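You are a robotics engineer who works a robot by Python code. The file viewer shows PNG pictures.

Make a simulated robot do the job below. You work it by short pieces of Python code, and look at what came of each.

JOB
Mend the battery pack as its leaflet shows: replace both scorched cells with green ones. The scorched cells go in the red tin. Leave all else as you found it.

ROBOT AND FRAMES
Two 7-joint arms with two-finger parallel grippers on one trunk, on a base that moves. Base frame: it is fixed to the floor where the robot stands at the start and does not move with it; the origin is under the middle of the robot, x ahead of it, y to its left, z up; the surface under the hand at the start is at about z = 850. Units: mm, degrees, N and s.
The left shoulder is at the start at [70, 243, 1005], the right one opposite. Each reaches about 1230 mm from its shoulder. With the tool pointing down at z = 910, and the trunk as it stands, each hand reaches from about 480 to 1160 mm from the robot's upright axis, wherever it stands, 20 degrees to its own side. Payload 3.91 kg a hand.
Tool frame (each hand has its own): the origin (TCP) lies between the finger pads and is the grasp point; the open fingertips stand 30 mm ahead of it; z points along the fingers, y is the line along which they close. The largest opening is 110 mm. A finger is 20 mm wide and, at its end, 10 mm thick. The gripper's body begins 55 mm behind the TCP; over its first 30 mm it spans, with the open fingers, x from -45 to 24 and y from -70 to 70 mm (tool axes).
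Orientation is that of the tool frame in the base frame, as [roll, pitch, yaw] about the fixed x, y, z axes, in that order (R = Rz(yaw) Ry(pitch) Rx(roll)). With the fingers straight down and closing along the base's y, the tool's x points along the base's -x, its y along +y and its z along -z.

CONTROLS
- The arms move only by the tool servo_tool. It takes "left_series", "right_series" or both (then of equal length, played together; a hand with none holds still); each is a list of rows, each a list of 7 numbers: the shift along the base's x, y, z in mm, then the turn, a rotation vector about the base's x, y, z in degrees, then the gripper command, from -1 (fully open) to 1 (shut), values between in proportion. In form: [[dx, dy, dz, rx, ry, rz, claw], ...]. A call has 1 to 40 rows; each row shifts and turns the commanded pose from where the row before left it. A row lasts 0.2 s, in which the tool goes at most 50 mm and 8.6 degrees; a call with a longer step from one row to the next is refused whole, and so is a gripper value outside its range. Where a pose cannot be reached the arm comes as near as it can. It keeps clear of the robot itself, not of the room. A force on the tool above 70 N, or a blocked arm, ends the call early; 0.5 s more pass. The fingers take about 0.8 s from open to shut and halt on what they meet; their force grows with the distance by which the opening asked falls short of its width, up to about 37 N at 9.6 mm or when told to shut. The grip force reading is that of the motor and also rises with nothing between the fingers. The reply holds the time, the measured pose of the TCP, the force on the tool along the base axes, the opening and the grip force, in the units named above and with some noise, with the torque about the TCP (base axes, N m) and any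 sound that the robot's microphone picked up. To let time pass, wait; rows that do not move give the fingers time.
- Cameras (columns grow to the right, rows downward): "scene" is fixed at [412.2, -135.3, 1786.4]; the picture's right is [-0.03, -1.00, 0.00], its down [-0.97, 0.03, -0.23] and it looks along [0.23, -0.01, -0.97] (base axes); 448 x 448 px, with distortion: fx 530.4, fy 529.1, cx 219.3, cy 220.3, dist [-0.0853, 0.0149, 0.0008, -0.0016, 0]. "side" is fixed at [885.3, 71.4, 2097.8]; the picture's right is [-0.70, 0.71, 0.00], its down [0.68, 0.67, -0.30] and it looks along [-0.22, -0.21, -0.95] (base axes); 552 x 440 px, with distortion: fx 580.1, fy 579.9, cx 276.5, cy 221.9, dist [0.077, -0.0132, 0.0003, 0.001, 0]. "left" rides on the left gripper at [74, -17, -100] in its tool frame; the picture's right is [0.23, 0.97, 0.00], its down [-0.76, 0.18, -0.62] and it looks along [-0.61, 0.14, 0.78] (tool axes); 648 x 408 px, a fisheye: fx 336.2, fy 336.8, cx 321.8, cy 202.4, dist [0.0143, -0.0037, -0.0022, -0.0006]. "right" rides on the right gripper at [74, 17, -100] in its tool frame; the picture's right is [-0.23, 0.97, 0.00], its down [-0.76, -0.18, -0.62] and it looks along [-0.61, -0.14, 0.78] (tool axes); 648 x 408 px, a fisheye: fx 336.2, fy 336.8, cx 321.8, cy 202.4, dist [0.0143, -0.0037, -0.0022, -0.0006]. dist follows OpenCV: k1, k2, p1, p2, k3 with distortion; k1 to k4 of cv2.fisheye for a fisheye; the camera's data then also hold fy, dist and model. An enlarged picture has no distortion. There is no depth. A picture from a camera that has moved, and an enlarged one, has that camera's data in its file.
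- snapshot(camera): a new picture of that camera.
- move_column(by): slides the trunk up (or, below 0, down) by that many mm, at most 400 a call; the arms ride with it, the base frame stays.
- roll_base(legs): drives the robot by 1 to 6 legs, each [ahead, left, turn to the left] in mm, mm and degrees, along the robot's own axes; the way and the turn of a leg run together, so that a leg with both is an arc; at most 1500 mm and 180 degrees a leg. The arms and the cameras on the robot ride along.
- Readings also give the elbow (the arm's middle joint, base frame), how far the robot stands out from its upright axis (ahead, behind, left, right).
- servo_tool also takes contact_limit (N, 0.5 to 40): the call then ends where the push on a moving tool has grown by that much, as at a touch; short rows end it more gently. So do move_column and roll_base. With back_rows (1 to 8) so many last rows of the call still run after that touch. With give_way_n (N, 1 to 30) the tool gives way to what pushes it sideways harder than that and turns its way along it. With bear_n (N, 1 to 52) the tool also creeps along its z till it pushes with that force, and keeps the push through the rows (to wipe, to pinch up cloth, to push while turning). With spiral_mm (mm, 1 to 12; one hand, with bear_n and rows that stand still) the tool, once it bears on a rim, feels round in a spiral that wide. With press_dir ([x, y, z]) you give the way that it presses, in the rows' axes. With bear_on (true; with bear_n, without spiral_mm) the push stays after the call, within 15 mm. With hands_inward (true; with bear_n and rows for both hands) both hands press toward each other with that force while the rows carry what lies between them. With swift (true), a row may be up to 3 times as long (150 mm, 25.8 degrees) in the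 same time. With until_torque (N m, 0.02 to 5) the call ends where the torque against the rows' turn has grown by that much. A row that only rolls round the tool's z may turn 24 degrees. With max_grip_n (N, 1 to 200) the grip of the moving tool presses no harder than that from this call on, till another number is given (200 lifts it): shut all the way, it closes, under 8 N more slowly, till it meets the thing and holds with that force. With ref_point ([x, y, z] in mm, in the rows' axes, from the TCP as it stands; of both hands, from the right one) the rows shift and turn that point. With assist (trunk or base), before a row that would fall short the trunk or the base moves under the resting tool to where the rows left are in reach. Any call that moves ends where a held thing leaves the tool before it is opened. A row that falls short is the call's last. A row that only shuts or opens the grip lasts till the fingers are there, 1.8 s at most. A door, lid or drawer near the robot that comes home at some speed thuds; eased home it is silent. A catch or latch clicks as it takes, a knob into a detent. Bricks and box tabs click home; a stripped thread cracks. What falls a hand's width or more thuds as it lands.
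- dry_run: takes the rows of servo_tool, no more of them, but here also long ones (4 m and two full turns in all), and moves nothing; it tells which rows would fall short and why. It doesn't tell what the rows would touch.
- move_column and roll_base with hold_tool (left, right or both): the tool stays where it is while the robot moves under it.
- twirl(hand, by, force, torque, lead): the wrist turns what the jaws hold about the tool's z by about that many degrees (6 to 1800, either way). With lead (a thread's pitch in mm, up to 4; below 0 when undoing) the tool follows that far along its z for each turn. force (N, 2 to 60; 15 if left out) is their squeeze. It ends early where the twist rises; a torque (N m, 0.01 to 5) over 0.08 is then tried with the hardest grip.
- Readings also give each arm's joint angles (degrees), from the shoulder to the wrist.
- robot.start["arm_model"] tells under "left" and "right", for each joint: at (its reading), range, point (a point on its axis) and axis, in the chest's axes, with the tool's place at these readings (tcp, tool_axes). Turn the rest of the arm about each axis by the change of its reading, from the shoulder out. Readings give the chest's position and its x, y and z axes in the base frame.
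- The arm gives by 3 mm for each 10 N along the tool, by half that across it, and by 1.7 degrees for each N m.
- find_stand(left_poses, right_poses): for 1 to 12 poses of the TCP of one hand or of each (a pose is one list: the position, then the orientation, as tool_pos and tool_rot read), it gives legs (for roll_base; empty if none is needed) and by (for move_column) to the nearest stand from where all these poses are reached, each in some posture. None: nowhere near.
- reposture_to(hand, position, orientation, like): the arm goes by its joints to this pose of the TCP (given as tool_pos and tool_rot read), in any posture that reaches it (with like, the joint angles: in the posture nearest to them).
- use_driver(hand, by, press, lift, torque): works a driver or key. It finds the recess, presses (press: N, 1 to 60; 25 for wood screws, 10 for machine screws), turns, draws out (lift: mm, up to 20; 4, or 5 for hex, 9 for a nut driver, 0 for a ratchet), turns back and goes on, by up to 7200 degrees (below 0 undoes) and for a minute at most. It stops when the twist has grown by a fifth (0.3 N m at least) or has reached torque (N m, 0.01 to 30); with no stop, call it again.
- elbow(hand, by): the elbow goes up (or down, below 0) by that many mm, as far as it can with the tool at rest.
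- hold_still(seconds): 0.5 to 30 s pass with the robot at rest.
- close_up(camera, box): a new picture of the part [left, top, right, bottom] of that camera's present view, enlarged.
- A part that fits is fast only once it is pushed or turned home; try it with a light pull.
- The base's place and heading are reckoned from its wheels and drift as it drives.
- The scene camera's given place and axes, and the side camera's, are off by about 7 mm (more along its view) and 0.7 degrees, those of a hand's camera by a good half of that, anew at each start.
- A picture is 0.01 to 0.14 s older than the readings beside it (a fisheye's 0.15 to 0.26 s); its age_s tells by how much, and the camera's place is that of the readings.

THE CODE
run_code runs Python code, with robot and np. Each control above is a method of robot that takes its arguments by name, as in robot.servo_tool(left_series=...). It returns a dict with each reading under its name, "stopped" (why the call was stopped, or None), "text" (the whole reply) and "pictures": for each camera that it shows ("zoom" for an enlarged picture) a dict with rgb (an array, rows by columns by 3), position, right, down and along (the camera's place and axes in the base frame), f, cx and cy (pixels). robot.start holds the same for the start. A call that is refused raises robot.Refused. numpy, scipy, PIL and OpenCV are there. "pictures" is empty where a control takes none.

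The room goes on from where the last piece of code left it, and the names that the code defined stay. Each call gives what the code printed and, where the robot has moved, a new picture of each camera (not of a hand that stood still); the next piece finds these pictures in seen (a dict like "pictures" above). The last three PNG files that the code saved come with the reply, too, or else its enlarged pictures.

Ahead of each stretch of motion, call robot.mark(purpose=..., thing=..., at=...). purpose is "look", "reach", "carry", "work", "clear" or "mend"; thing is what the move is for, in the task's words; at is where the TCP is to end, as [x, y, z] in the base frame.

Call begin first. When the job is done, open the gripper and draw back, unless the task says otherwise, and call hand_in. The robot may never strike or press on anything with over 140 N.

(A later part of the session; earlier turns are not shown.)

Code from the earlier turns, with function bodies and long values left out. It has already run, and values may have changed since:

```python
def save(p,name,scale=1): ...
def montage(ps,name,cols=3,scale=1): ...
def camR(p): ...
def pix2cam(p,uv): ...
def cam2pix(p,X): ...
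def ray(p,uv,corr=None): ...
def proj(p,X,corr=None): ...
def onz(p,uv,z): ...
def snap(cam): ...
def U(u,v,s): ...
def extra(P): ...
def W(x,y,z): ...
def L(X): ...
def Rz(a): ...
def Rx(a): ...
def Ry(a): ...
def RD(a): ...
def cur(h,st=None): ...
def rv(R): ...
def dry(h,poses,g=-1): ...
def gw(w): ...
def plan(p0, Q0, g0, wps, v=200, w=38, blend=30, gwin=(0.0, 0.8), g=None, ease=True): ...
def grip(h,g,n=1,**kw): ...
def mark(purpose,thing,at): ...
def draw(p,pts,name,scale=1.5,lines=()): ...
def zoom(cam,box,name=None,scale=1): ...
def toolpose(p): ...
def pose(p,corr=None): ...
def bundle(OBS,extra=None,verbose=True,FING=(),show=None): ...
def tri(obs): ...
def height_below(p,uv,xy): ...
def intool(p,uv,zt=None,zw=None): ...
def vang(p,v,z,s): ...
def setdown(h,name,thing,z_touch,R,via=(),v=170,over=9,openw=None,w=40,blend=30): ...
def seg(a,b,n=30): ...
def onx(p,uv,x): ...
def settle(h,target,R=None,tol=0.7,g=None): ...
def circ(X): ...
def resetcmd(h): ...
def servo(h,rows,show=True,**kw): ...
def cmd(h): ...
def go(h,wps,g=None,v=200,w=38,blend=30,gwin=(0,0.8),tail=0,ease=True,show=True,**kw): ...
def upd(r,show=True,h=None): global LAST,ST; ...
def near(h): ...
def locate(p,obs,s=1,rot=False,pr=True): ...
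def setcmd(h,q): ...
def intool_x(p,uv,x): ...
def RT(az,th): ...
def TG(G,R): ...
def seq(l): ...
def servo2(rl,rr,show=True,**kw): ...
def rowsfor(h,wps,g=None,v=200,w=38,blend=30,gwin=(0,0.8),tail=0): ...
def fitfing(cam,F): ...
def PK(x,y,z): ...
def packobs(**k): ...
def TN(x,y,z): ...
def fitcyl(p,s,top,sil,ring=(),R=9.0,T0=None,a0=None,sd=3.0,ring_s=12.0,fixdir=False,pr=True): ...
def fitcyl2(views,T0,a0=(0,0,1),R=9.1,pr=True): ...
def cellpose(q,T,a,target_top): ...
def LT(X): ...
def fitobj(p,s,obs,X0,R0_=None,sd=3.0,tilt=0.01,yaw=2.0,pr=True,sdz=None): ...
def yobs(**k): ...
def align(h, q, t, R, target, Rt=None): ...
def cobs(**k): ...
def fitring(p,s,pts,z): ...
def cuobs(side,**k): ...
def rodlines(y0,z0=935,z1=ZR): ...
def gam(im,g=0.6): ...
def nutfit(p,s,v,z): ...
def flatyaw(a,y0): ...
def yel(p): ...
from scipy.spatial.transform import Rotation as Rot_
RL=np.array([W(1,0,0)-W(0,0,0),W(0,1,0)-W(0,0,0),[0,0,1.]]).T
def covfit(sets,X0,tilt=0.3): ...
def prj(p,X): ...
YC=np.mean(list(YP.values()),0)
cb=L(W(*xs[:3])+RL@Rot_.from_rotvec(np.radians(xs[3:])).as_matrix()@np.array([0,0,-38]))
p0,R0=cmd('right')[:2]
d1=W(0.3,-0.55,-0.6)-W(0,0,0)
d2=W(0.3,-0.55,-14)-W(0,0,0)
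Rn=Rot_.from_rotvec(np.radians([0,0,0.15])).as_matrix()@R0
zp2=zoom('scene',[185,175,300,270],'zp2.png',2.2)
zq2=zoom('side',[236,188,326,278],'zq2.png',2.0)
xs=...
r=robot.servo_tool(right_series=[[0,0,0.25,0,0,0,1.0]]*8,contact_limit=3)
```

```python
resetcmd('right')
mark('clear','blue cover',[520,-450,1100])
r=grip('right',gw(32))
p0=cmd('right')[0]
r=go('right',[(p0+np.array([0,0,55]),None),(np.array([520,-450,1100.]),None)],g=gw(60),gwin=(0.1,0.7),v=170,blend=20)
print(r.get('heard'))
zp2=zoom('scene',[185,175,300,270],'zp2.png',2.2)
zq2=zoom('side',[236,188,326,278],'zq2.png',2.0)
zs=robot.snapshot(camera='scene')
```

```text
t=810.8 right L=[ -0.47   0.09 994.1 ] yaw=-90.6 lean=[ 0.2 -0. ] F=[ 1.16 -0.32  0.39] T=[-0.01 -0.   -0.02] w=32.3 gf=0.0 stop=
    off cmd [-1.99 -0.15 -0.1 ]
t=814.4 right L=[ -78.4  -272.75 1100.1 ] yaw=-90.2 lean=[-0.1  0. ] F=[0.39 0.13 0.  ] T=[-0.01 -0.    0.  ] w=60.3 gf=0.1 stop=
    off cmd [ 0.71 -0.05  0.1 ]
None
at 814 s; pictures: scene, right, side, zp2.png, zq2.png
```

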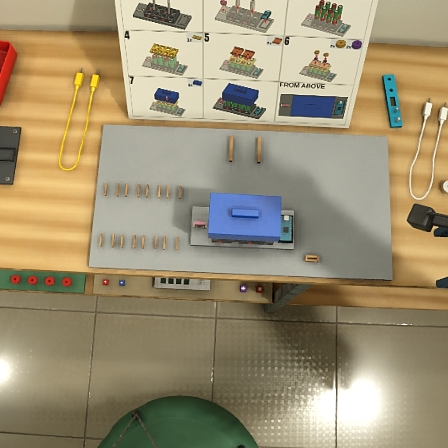

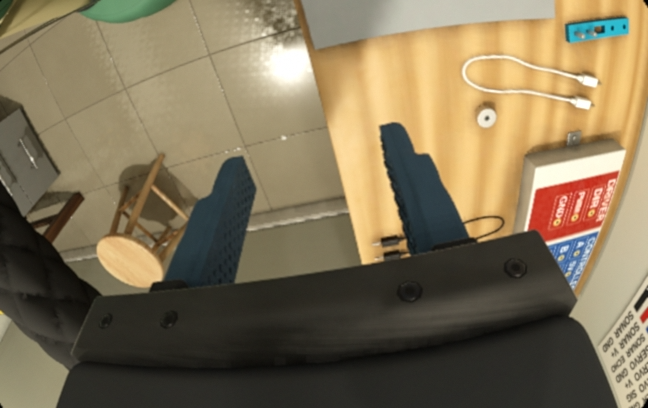

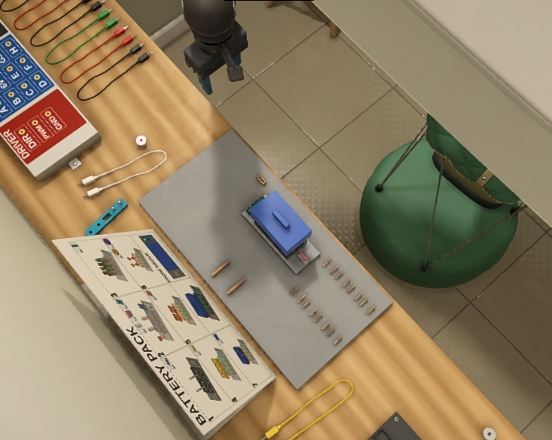

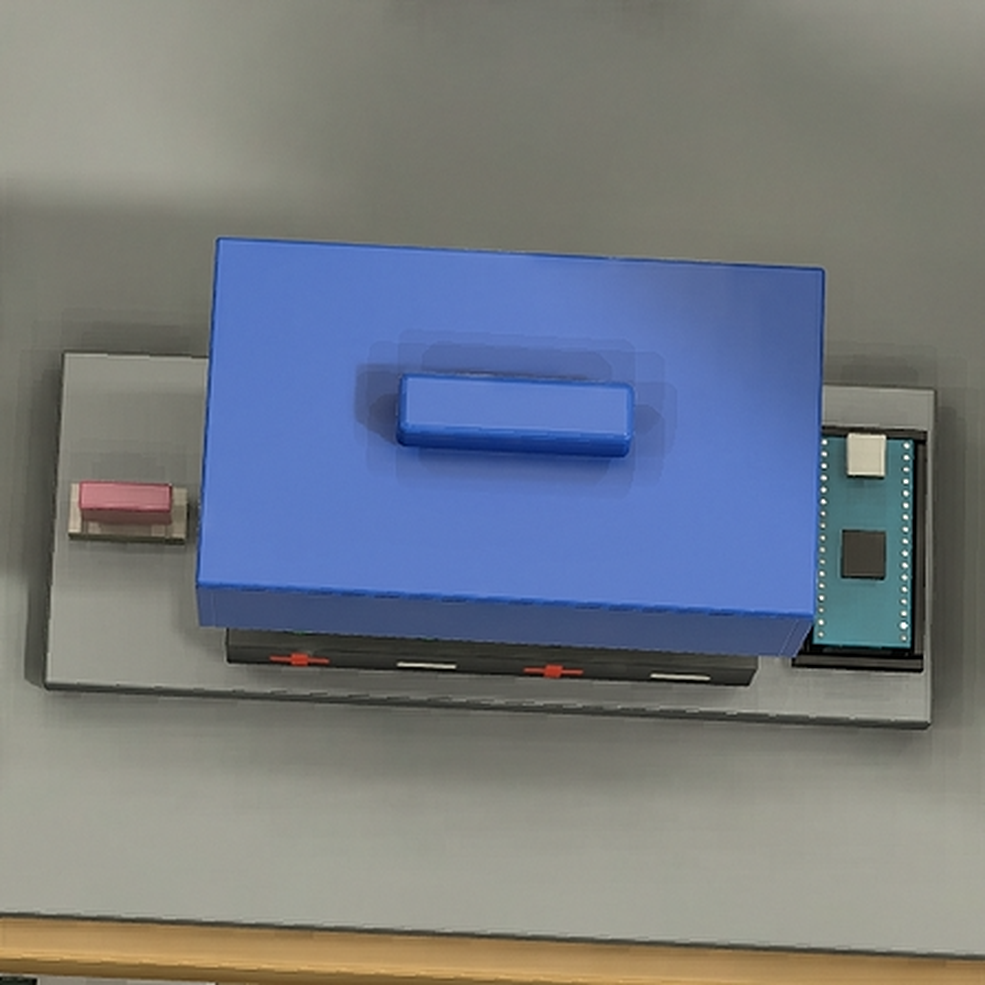

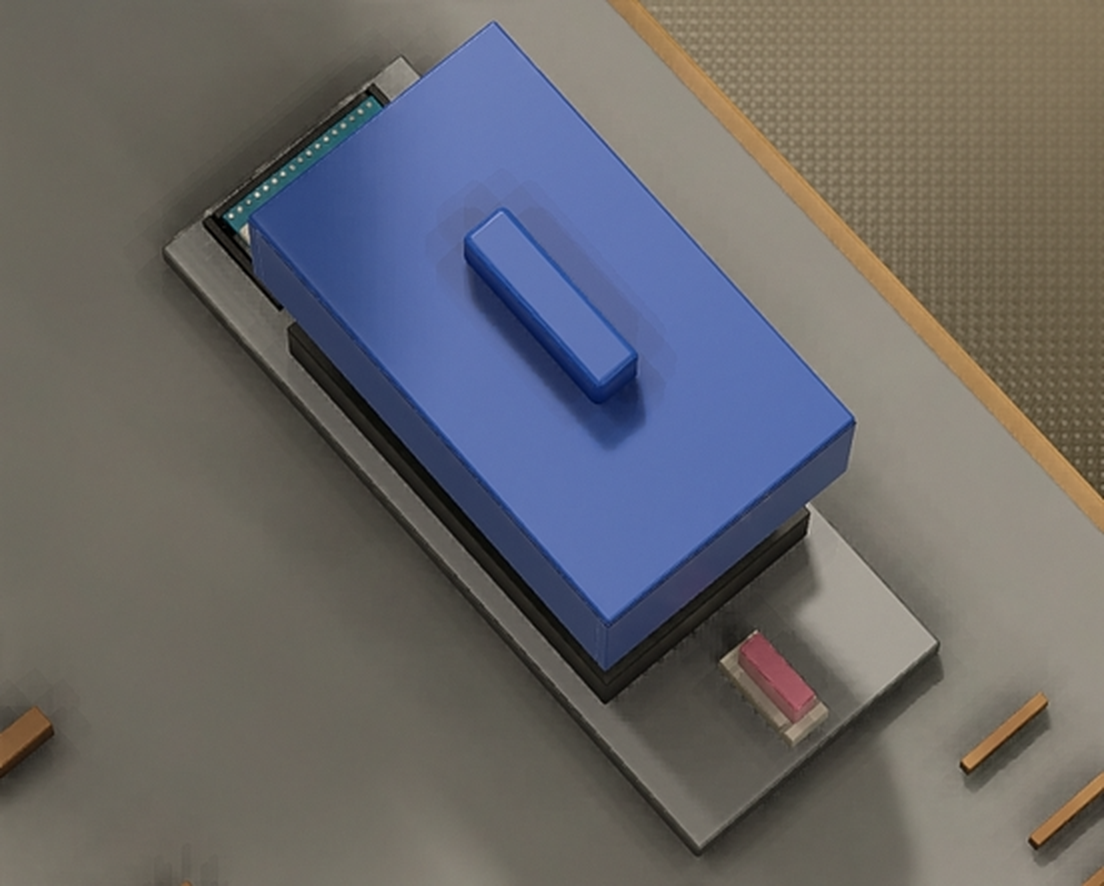

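```python
from PIL import Image
a=robot.start['pictures']; 
s1=robot.snapshot(camera='scene')['pictures']['scene']['rgb']; s2=robot.snapshot(camera='side')['pictures']['side']['rgb']; s3=robot.snapshot(camera='left')['pictures']['left']['rgb']
im=np.hstack([a['scene']['rgb'],s1]); Image.fromarray(im).resize((im.shape[1]*3//2,im.shape[0]*3//2),Image.BICUBIC).save('c1.png')
im=np.hstack([a['side']['rgb'],s2]); Image.fromarray(im).resize((im.shape[1]*5//4,im.shape[0]*5//4),Image.BICUBIC).save('c2.png')
Image.fromarray(s3).resize((1296,816),Image.BICUBIC).save('c3.png')
```

```text
at 814 s; pictures: c1.png, c2.png, c3.png
```

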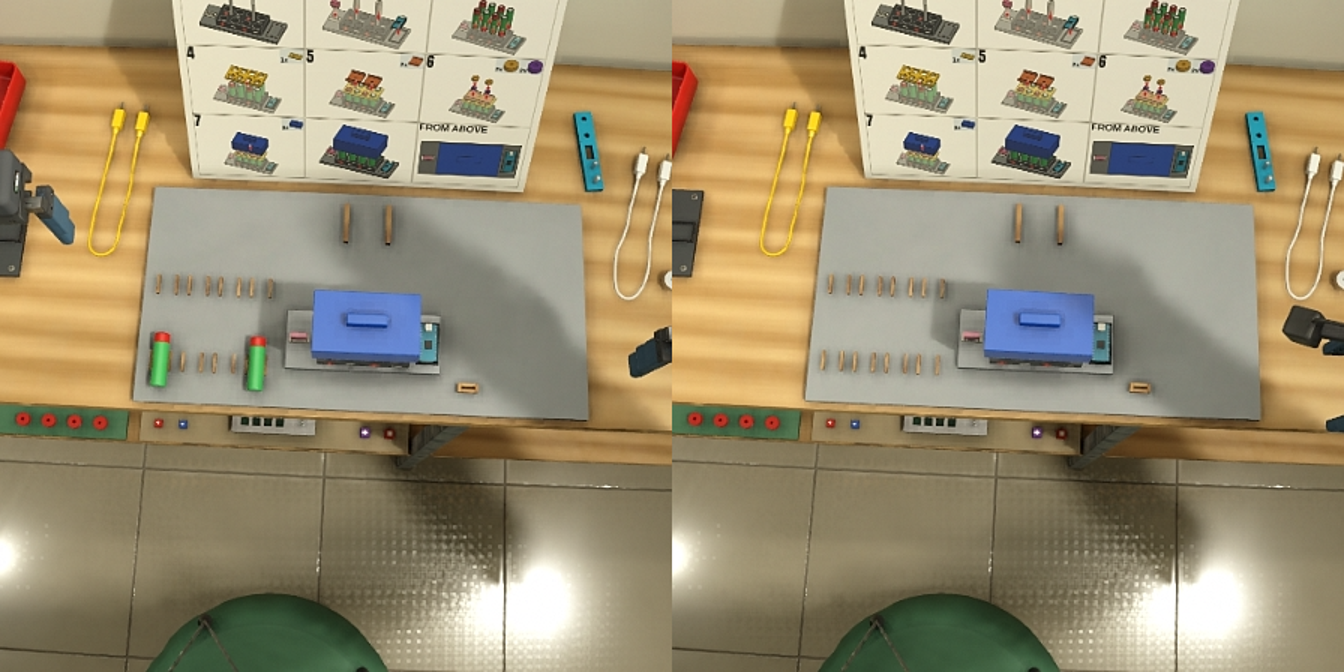

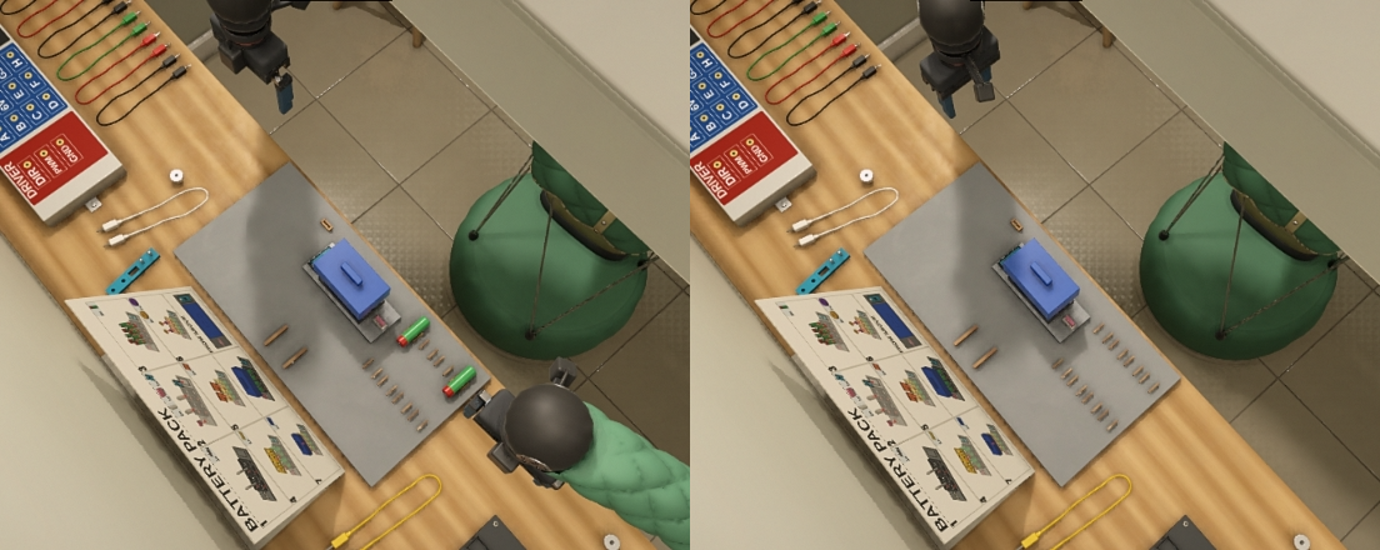

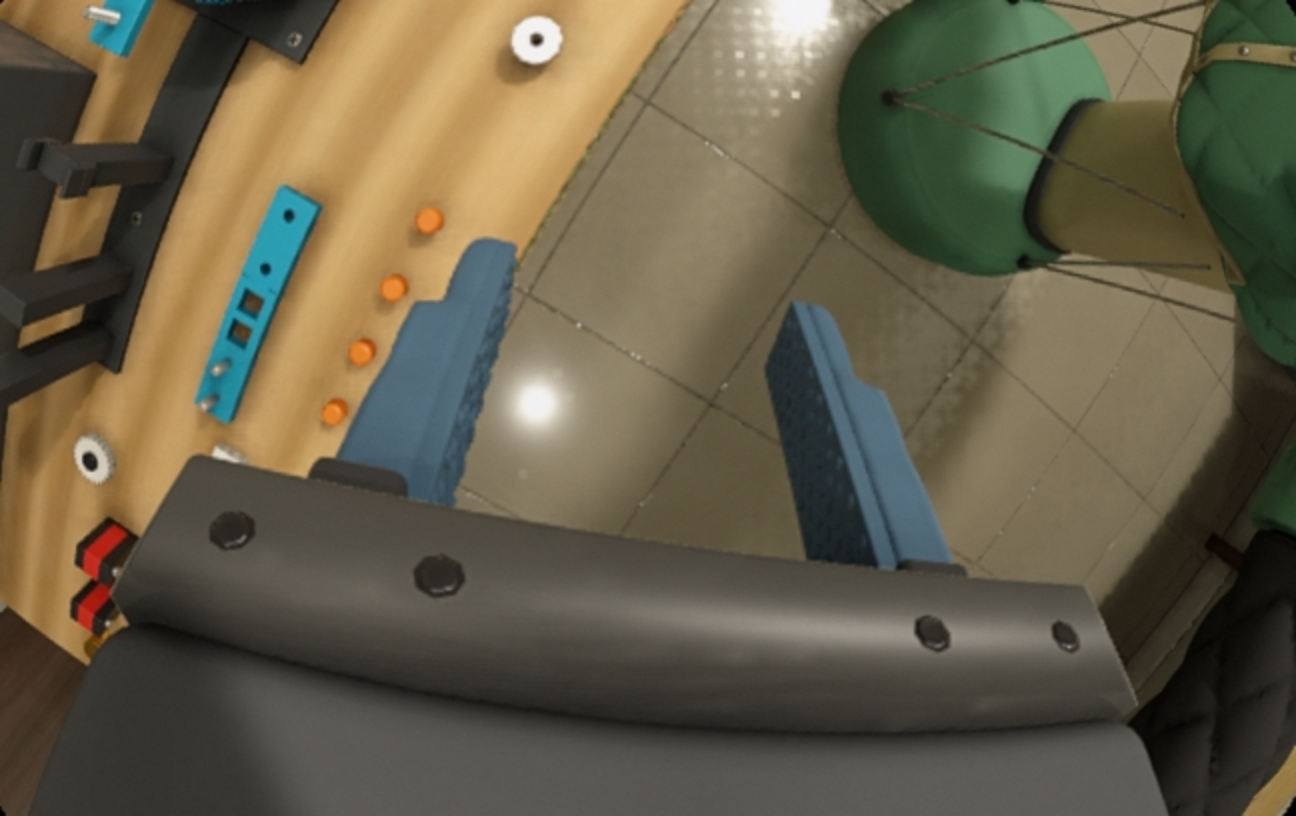

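Request:
hand_in()

```text
Handed in.
```

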